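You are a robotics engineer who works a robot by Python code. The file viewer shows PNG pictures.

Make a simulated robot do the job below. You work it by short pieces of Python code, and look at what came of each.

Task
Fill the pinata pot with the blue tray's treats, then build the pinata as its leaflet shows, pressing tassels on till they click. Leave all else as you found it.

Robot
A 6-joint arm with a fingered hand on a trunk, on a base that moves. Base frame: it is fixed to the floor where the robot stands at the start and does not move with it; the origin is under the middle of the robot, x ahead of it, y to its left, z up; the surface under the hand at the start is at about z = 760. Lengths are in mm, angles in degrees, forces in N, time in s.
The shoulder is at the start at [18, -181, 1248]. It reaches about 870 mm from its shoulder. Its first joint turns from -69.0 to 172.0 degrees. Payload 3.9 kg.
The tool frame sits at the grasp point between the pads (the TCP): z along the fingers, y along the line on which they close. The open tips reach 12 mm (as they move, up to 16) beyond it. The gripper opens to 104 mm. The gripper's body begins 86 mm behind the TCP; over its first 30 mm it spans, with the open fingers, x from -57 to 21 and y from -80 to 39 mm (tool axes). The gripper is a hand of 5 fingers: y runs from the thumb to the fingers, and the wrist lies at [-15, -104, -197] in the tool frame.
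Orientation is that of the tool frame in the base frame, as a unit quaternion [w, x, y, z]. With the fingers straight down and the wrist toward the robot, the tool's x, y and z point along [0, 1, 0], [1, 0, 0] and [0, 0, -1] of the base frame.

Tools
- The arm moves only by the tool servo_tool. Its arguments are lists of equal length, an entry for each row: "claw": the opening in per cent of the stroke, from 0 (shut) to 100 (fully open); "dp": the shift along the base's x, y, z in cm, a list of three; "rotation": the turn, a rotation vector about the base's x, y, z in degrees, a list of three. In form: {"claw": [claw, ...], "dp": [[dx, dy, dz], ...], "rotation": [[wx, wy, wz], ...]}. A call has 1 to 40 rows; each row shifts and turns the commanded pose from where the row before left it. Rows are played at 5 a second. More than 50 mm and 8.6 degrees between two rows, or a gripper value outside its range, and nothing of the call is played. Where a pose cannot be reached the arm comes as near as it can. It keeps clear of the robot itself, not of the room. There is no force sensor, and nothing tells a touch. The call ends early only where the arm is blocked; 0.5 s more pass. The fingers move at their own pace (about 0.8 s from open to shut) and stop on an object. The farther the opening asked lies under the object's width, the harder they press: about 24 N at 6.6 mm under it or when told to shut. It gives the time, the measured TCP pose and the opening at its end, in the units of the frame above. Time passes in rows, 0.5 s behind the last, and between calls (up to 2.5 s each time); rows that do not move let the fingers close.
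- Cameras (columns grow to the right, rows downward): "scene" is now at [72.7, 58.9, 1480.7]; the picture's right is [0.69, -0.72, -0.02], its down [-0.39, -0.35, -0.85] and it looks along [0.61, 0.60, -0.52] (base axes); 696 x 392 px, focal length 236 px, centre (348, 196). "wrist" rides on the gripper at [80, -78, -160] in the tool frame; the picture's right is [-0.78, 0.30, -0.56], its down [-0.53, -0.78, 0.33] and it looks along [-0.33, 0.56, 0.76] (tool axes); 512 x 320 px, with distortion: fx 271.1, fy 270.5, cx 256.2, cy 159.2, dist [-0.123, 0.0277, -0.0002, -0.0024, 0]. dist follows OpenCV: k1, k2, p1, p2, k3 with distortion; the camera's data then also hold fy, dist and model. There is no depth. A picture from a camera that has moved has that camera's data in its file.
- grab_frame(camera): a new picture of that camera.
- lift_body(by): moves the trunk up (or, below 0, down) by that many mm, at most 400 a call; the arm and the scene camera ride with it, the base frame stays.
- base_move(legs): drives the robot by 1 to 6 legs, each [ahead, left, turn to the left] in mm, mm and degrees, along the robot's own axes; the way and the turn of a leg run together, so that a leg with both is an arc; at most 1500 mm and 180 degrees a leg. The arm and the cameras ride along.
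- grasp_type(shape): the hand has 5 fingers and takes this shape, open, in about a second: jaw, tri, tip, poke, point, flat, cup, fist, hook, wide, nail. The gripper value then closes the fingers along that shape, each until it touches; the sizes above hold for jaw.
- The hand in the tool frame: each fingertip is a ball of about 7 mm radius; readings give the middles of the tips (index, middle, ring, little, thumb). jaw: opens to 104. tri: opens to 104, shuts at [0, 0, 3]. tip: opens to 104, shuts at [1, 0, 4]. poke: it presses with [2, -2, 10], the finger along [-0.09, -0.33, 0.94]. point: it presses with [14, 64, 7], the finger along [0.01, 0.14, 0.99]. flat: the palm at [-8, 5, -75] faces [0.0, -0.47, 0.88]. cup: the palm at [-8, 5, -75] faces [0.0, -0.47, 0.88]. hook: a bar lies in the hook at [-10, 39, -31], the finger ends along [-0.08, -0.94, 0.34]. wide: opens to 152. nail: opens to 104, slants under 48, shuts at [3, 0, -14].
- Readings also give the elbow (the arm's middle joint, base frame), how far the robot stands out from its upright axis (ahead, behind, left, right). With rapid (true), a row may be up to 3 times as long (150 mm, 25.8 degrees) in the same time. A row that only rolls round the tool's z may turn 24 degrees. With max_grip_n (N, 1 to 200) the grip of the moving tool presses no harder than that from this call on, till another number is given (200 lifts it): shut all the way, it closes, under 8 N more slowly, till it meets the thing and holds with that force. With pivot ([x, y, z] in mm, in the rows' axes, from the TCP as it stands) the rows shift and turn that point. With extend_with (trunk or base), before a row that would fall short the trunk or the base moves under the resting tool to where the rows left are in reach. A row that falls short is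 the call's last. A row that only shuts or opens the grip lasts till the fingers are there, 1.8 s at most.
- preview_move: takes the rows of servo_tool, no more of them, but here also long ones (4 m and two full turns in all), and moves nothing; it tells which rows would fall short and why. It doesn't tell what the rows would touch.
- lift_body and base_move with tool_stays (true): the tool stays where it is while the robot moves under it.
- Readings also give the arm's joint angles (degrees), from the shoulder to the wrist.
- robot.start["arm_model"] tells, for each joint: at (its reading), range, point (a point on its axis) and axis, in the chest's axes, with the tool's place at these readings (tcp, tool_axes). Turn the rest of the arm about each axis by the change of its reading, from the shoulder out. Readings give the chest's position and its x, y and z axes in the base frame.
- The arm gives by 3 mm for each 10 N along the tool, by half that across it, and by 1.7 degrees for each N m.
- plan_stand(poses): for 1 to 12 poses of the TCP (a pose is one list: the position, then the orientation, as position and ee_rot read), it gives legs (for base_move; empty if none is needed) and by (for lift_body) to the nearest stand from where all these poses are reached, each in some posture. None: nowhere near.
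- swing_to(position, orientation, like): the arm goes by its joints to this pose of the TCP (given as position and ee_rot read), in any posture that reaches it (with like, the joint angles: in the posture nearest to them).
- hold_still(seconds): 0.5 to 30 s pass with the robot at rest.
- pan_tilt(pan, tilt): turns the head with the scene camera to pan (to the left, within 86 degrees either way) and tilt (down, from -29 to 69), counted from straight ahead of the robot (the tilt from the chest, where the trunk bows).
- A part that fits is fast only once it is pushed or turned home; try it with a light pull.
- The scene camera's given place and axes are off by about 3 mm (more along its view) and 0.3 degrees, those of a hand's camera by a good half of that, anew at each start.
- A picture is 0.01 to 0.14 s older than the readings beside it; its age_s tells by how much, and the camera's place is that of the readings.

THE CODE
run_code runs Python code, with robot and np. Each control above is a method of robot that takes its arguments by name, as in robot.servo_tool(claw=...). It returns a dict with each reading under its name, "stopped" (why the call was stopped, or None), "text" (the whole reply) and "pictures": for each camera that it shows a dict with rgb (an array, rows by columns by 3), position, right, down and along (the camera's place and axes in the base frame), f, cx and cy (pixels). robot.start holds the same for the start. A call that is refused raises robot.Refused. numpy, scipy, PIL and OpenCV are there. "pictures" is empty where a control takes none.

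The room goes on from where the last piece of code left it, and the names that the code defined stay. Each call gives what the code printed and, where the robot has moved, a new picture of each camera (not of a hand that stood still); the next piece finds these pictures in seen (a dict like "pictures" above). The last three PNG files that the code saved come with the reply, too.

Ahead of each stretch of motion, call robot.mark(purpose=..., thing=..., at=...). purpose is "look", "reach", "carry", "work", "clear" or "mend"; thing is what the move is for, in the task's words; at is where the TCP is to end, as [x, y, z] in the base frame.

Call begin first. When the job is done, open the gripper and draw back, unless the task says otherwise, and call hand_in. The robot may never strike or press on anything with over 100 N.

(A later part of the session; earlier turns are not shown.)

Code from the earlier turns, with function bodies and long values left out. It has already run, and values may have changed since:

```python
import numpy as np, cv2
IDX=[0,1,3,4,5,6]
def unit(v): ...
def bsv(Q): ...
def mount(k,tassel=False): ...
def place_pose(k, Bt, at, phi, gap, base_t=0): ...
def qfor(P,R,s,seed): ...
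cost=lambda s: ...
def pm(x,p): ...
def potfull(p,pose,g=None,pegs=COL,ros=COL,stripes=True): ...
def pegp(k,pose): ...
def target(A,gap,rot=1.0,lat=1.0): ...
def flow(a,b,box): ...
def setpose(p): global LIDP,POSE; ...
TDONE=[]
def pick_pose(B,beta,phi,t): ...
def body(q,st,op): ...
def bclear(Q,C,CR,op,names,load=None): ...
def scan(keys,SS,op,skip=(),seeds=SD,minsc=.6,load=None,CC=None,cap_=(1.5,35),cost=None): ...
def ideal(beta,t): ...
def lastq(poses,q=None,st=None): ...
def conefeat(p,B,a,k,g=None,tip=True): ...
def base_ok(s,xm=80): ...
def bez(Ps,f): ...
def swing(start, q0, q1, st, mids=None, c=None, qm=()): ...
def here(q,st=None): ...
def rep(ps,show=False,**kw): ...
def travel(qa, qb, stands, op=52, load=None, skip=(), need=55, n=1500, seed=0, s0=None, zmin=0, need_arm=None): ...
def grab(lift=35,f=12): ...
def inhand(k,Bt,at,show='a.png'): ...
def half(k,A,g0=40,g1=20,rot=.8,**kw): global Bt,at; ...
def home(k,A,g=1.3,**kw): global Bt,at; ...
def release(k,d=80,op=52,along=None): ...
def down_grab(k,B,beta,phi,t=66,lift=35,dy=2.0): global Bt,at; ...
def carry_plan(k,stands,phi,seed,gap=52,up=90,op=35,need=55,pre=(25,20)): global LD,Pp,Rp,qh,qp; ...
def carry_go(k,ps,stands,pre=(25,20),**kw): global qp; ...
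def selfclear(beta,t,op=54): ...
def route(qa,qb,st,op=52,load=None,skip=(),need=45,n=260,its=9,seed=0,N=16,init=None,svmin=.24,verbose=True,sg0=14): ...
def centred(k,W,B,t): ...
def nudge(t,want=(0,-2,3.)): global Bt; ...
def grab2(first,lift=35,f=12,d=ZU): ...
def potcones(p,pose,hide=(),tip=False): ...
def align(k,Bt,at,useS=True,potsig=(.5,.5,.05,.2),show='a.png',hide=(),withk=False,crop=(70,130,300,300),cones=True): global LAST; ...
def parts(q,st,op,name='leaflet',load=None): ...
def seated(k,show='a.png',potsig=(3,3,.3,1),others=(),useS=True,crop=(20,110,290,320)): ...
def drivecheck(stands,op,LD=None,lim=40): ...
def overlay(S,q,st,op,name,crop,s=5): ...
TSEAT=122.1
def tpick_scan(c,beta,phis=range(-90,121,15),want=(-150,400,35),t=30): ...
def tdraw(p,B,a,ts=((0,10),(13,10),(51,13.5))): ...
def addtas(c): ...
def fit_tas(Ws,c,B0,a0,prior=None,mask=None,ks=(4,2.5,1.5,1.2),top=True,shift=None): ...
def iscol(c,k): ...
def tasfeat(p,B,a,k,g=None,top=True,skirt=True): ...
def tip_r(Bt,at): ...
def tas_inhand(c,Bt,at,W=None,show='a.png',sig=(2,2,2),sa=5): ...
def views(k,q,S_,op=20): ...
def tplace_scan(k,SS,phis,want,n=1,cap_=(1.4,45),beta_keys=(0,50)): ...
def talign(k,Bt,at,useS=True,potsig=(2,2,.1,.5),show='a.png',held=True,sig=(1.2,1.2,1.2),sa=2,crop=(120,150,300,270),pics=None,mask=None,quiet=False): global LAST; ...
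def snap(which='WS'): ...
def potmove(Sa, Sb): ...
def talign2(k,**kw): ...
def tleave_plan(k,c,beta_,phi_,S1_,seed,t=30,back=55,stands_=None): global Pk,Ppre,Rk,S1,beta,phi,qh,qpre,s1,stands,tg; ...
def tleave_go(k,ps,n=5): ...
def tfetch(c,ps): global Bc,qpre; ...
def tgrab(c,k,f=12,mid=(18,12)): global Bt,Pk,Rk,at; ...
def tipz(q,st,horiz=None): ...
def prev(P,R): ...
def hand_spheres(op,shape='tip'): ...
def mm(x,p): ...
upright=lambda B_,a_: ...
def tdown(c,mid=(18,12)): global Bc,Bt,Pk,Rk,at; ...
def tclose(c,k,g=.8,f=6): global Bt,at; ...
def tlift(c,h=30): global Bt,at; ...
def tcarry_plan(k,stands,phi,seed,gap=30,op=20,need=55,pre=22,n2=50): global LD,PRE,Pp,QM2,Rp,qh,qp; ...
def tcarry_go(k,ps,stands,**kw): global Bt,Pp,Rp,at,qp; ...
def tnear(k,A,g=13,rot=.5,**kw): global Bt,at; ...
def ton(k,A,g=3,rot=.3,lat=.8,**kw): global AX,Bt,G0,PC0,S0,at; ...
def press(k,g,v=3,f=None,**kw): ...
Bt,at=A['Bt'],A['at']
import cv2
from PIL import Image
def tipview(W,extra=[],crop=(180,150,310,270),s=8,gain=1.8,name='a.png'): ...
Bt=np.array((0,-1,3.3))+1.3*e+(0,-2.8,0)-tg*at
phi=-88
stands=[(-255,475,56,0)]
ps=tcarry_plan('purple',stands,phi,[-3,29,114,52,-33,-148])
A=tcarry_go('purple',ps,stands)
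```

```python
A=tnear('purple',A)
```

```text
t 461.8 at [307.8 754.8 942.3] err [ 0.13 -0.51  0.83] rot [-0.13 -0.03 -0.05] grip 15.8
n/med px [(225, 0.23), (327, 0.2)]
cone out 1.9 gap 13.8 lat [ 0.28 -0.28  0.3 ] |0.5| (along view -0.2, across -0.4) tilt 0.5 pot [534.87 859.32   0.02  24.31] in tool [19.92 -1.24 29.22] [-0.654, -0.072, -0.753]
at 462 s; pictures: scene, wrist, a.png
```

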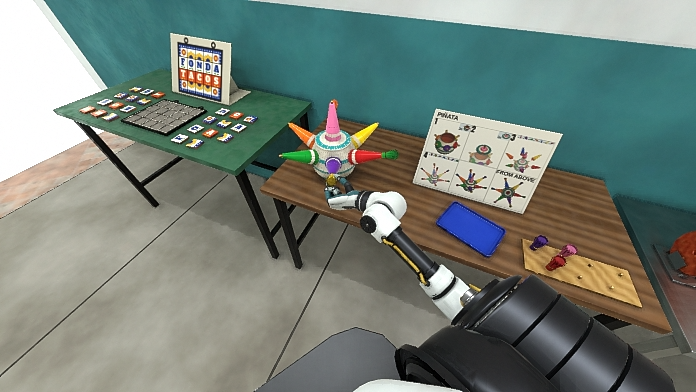

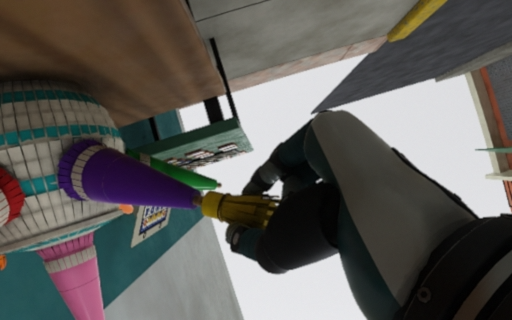

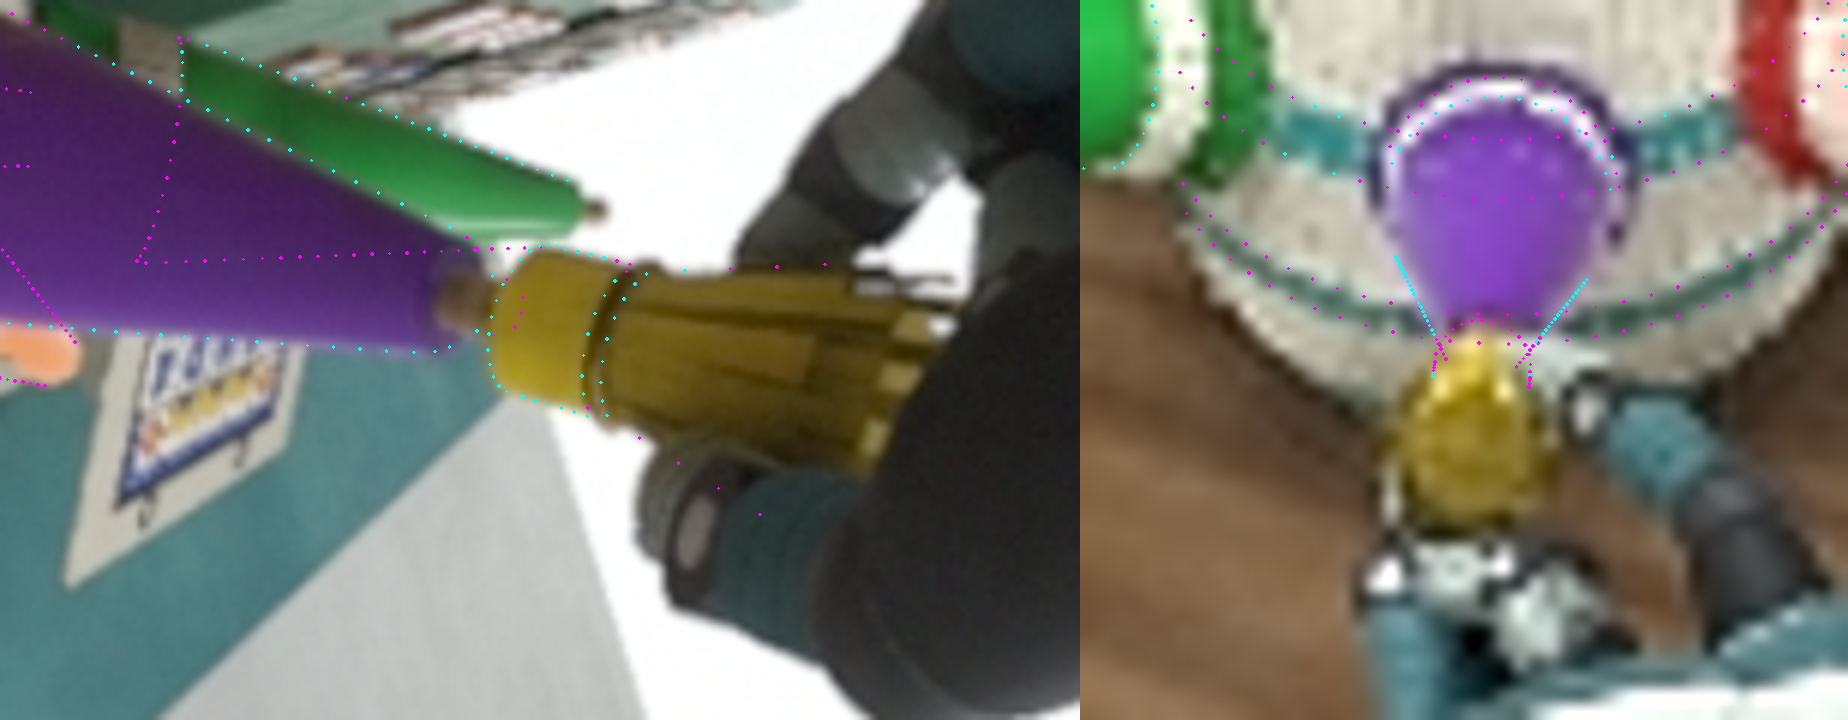

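```python
A=ton('purple',A)
```

```text
t 462.7 at [316.3 759.5 937.6] err [-0.05 -0.08  0.97] rot [-0.16 -0.18  0.  ] grip 17.4
n/med px [(219, 0.23), (319, 0.2)]
cone out 1.3 gap 2.8 lat [ 0.22 -0.09  0.35] |0.4| (along view -0.0, across -0.4) tilt 2.0 pot [535.03 859.33   0.    24.34] in tool [19.92 -2.13 29.45] [-0.657, -0.045, -0.752]
[1.0, 14.1, 3.5] [-0.2, -18.5, 3.2]
at 463 s; pictures: scene, wrist, a.png
```

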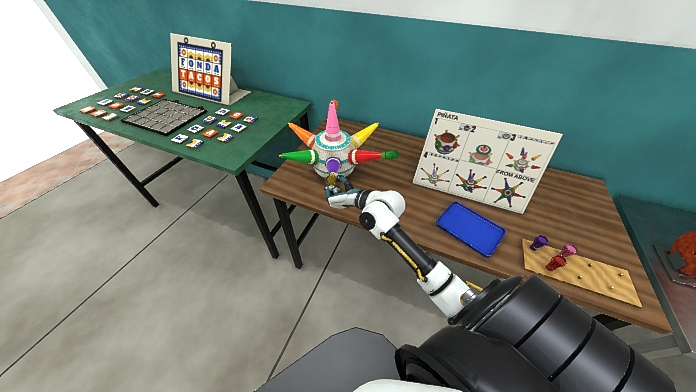

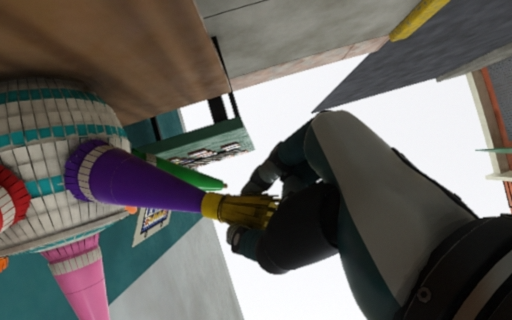

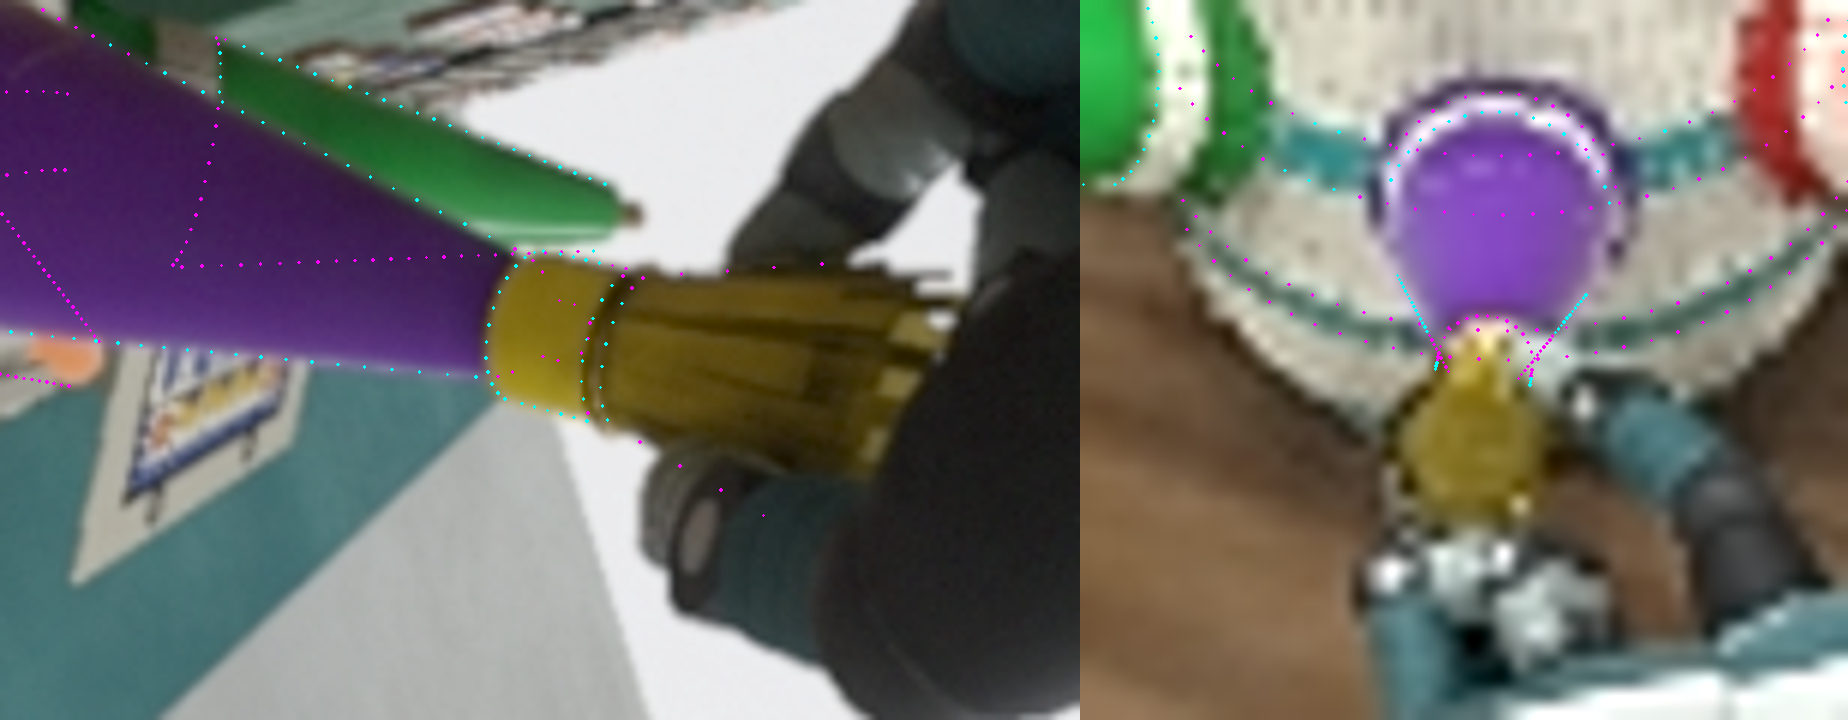

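```python
Bt,at=A['Bt'],unit(A['at']+at)
A=press('purple',-5,f=11)
```

```text
t 463.6 at [318.4 760.5 936.6] err [-4.54 -2.09  3.37] rot [ 0.17 -0.22 -0.03] grip 16.3
n/med px [(225, 0.22), (313, 0.19)]
cone out 1.9 gap 0.1 lat [-0.55  1.46  0.22] |1.6| (along view 1.5, across 0.4) tilt 0.9 pot [535.91 858.63  -0.    24.27] in tool [18.31 -1.39 29.15] [-0.662, -0.066, -0.747]
commanded -5 held back 6.0 [[0.4, 13.6, 3.9], [-8.4, -2.4, -58.9]] [-2.4, -18.1, 2.8] cone end in tool [19.35 -2.33 28.41]
at 464 s; pictures: scene, wrist, a.png
```

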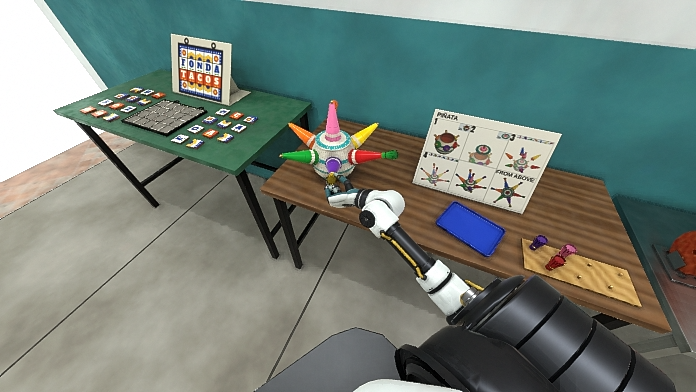

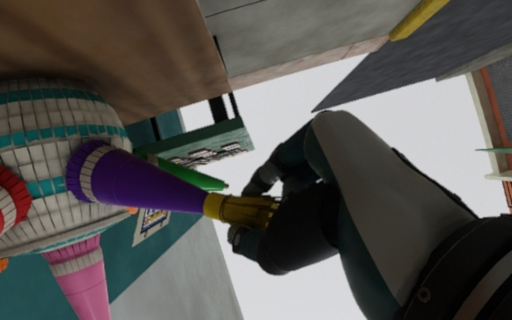

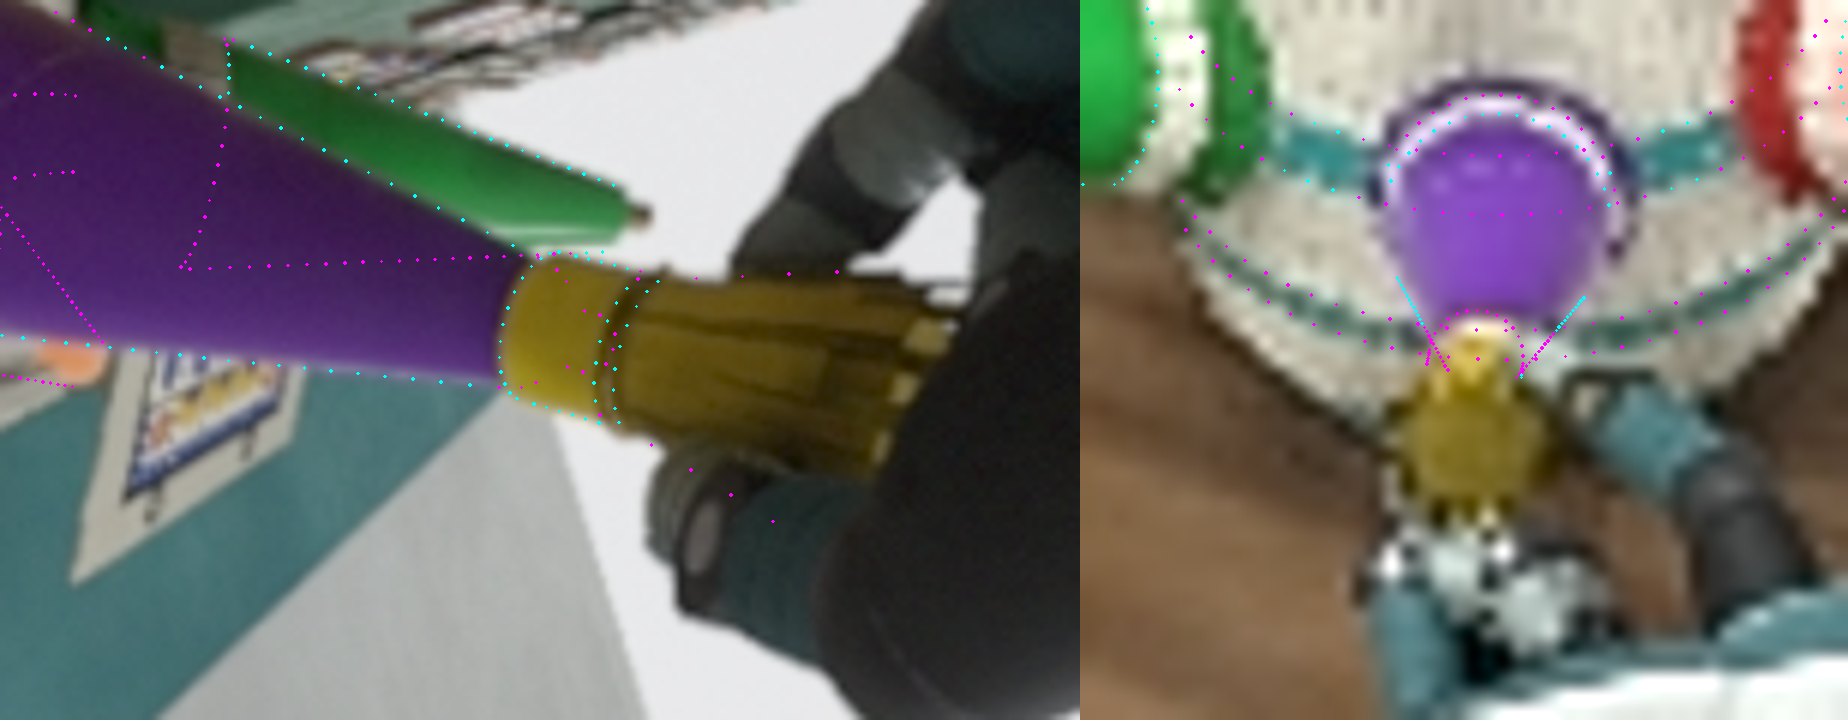

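```python
Bt,at=A['Bt'],A['at']
A=press('purple',3.0,slide=6)
```

```text
t 464.7 at [315.4 758.8 936.9] err [-0.95 -0.78  0.27] rot [-0.11 -0.23 -0.  ] grip 15.0
n/med px [(225, 0.21), (318, 0.18)]
cone out 2.6 gap 0.9 lat [ 0.27 -0.35  0.24] |0.5| (along view -0.3, across -0.4) tilt 1.7 pot [534.39 858.9    0.04  24.21] in tool [19.22 -0.69 29.77] [-0.673, -0.081, -0.736]
commanded 3.0 held back 1.2 [[0.4, 13.6, 3.9], [-8.4, -2.4, -58.9]] [1.6, -18.2, 2.8] cone end in tool [19.69 -0.14 30.5 ]
at 465 s; pictures: scene, wrist, a.png
```

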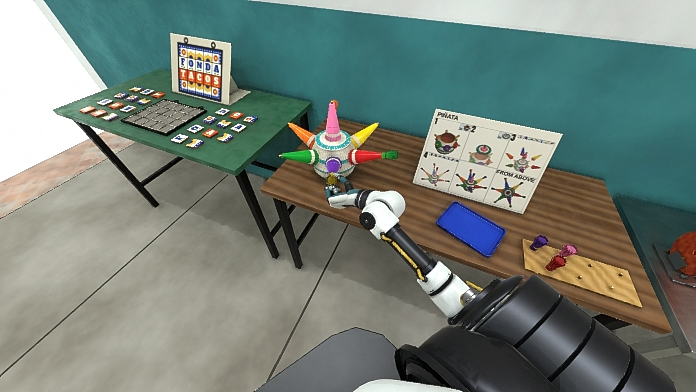

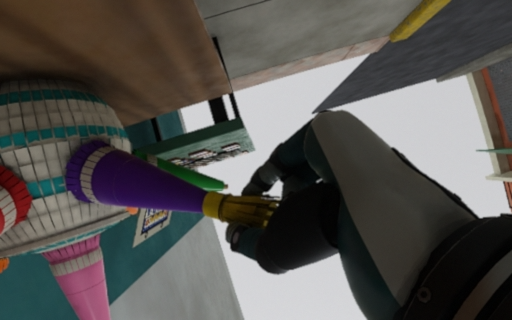

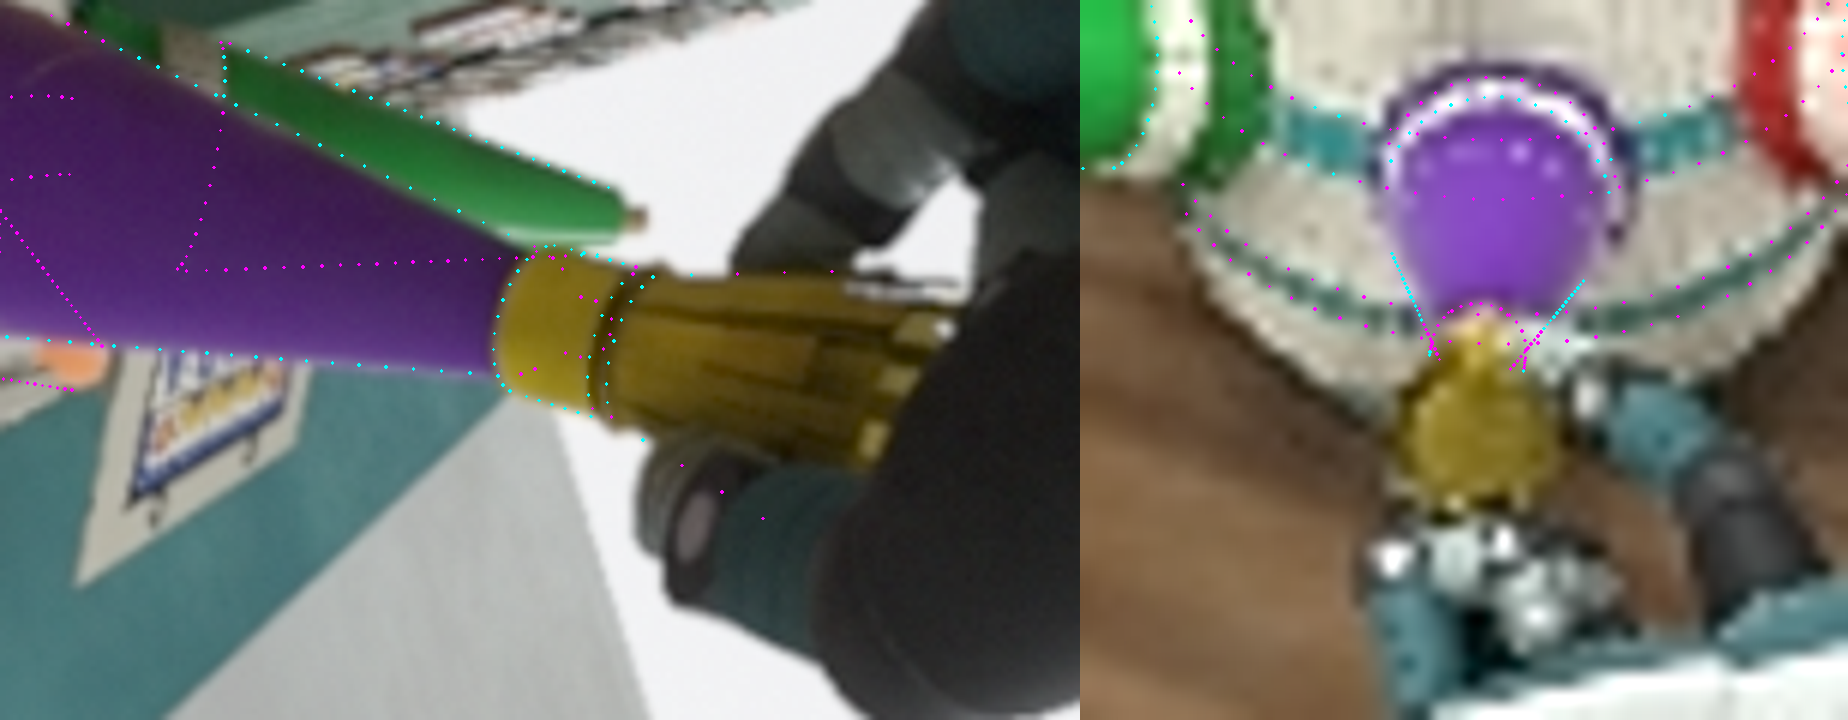

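```python
W_a=A['W'];A=press('purple',5.7,slide=6);W_b=A['W']
def cmpz(Ws,crop,s,name='b.png',gain=1.5):
    ims=[cv2.resize(np.clip(W['rgb'][crop[1]:crop[3],crop[0]:crop[2]].astype(float)*gain,0,255).astype(np.uint8),None,fx=s,fy=s,interpolation=cv2.INTER_CUBIC) for W in Ws]
    Image.fromarray(np.vstack(ims)).save(name)
cmpz([W_a,W_b],(40,125,260,230),7)
```

```text
t 465.3 at [315.  757.7 938. ] err [ 0.87 -0.86  0.22] rot [-0.15 -0.37 -0.03] grip 15.0
n/med px [(217, 0.22), (334, 0.19)]
cone out 5.1 gap 1.2 lat [-0.05 -0.93 -0.89] |1.3| (along view -1.1, across 0.6) tilt 0.6 pot [533.04 859.13   0.02  24.22] in tool [19.32 -1.06 29.39] [-0.669, -0.07, -0.74]
commanded 5.7 held back -0.3 [[0.4, 13.6, 3.9], [-8.4, -2.4, -58.9]] [1.6, -18.2, 2.8] cone end in tool [19.14 -1.08 31.12]
at 465 s; pictures: scene, wrist, a.png, b.png
```

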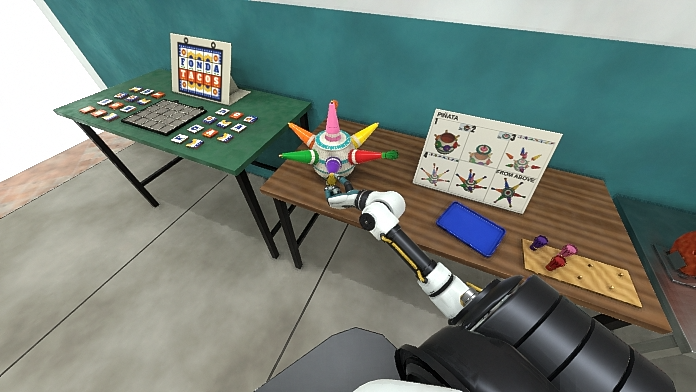

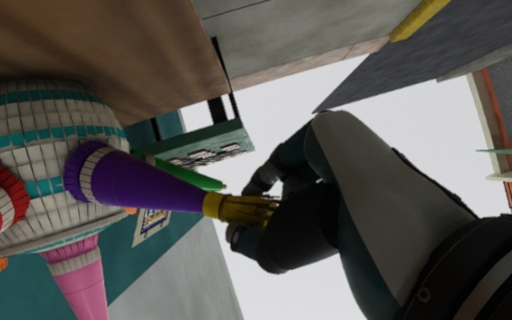

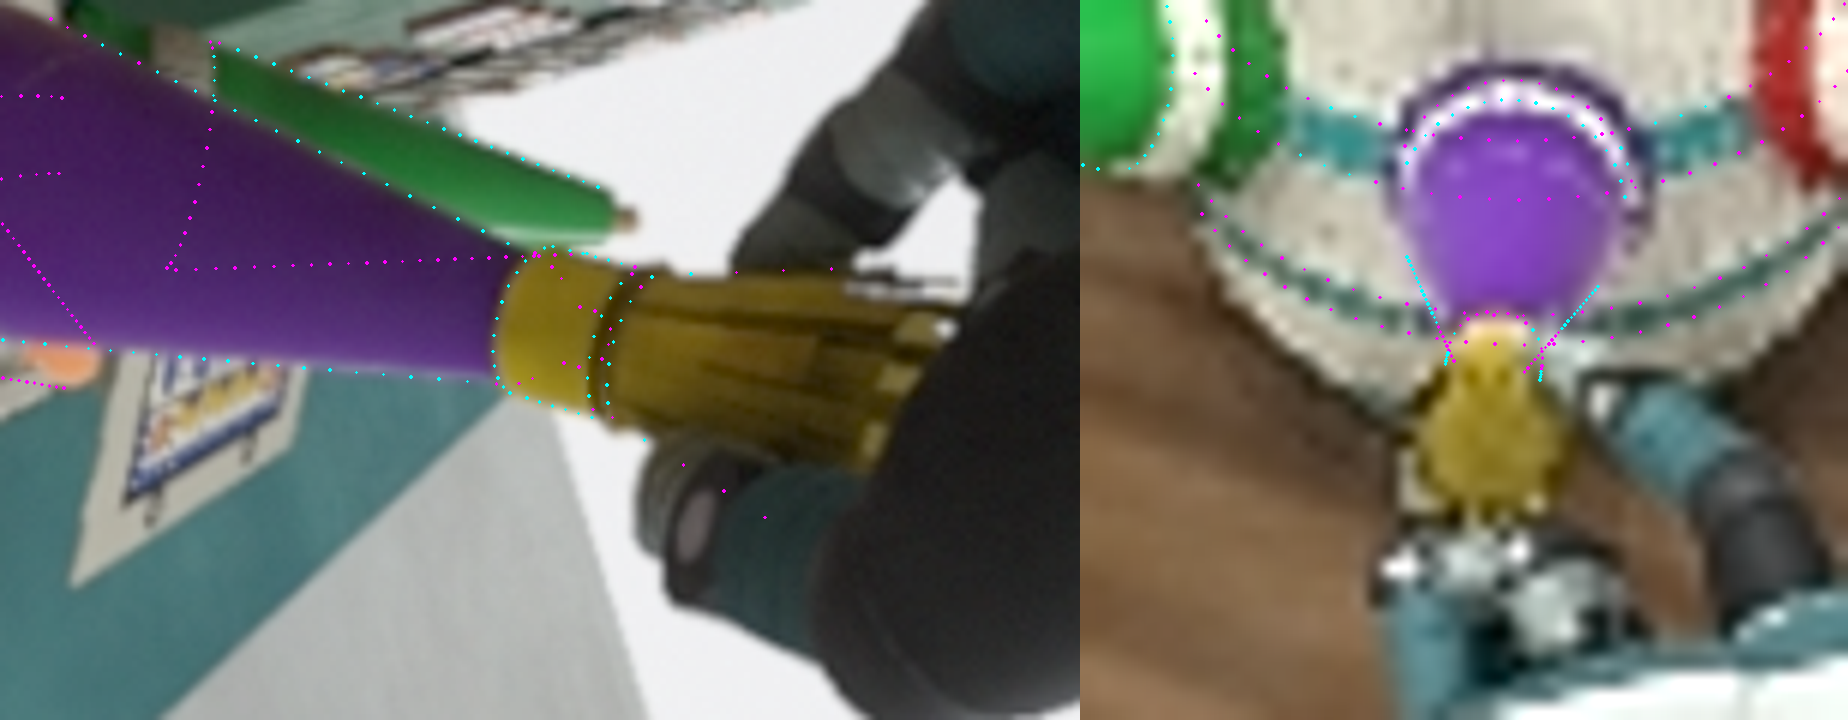

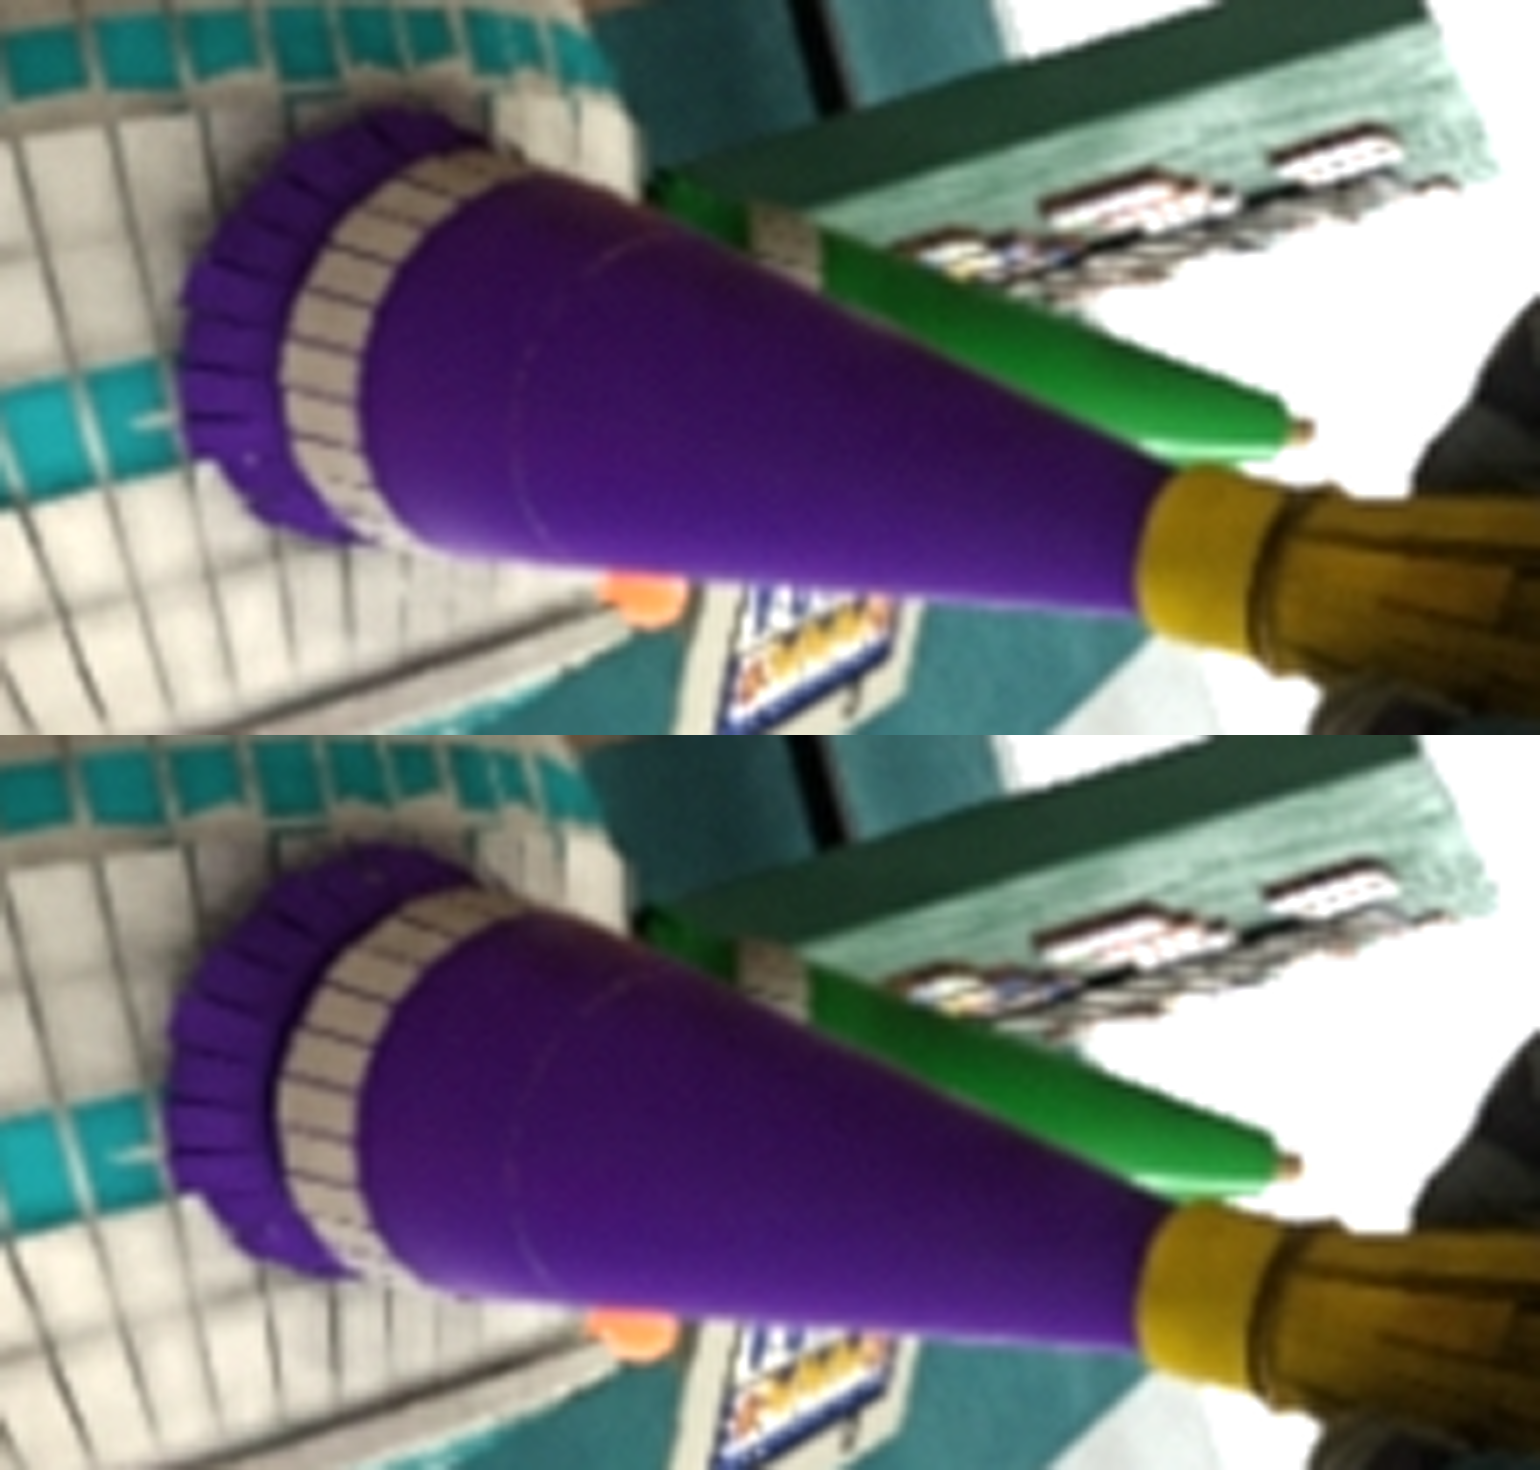

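```python
A=press('purple',-2.0,slide=6);cmpz([W_a,A['W']],(40,125,260,230),7)
TDONE.append('purple');mount('purple',True)
tpick_scan('pink',-42,phis=range(30,121,15),want=(-200,350,35),t=33)
```

```text
t 466.4 at [319.  760.5 936.5] err [-1.47 -0.96  1.99] rot [ 0.12 -0.36 -0.06] grip 15.5
n/med px [(214, 0.19), (309, 0.19)]
cone out 2.3 gap -0.5 lat [-0.07  1.98  1.63] |2.6| (along view 2.4, across -1.0) tilt 0.7 pot [533.39 859.02   0.05  24.28] in tool [18.36 -0.38 30.27] [-0.665, -0.07, -0.744]
commanded -2.0 held back 2.4 [[0.4, 13.6, 3.9], [-8.4, -2.4, -58.9]] [-0.1, -17.7, 2.9] cone end in tool [19.95 -0.45 28.18]
pink -42 105 [(0.37, 0.74, 10, 't_red', (-130, 250, 30, 0), [13, 55, 56, 107, -95, -161]), (0.37, 0.82, 10, 't_red', (-100, 250, 30, 0), [0, 61, 67, 117, -87, -160])]
pink -42 120 [(0.77, 1.25, 20, 't_red', (-70, 150, 30, 0), [5, 51, 80, 104, -95, -153]), (0.77, 1.31, 20, 't_red', (-40, 150, 30, 0), [-3, 55, 88, 109, -88, -152])]
at 466 s; pictures: scene, wrist, a.png, b.png
```

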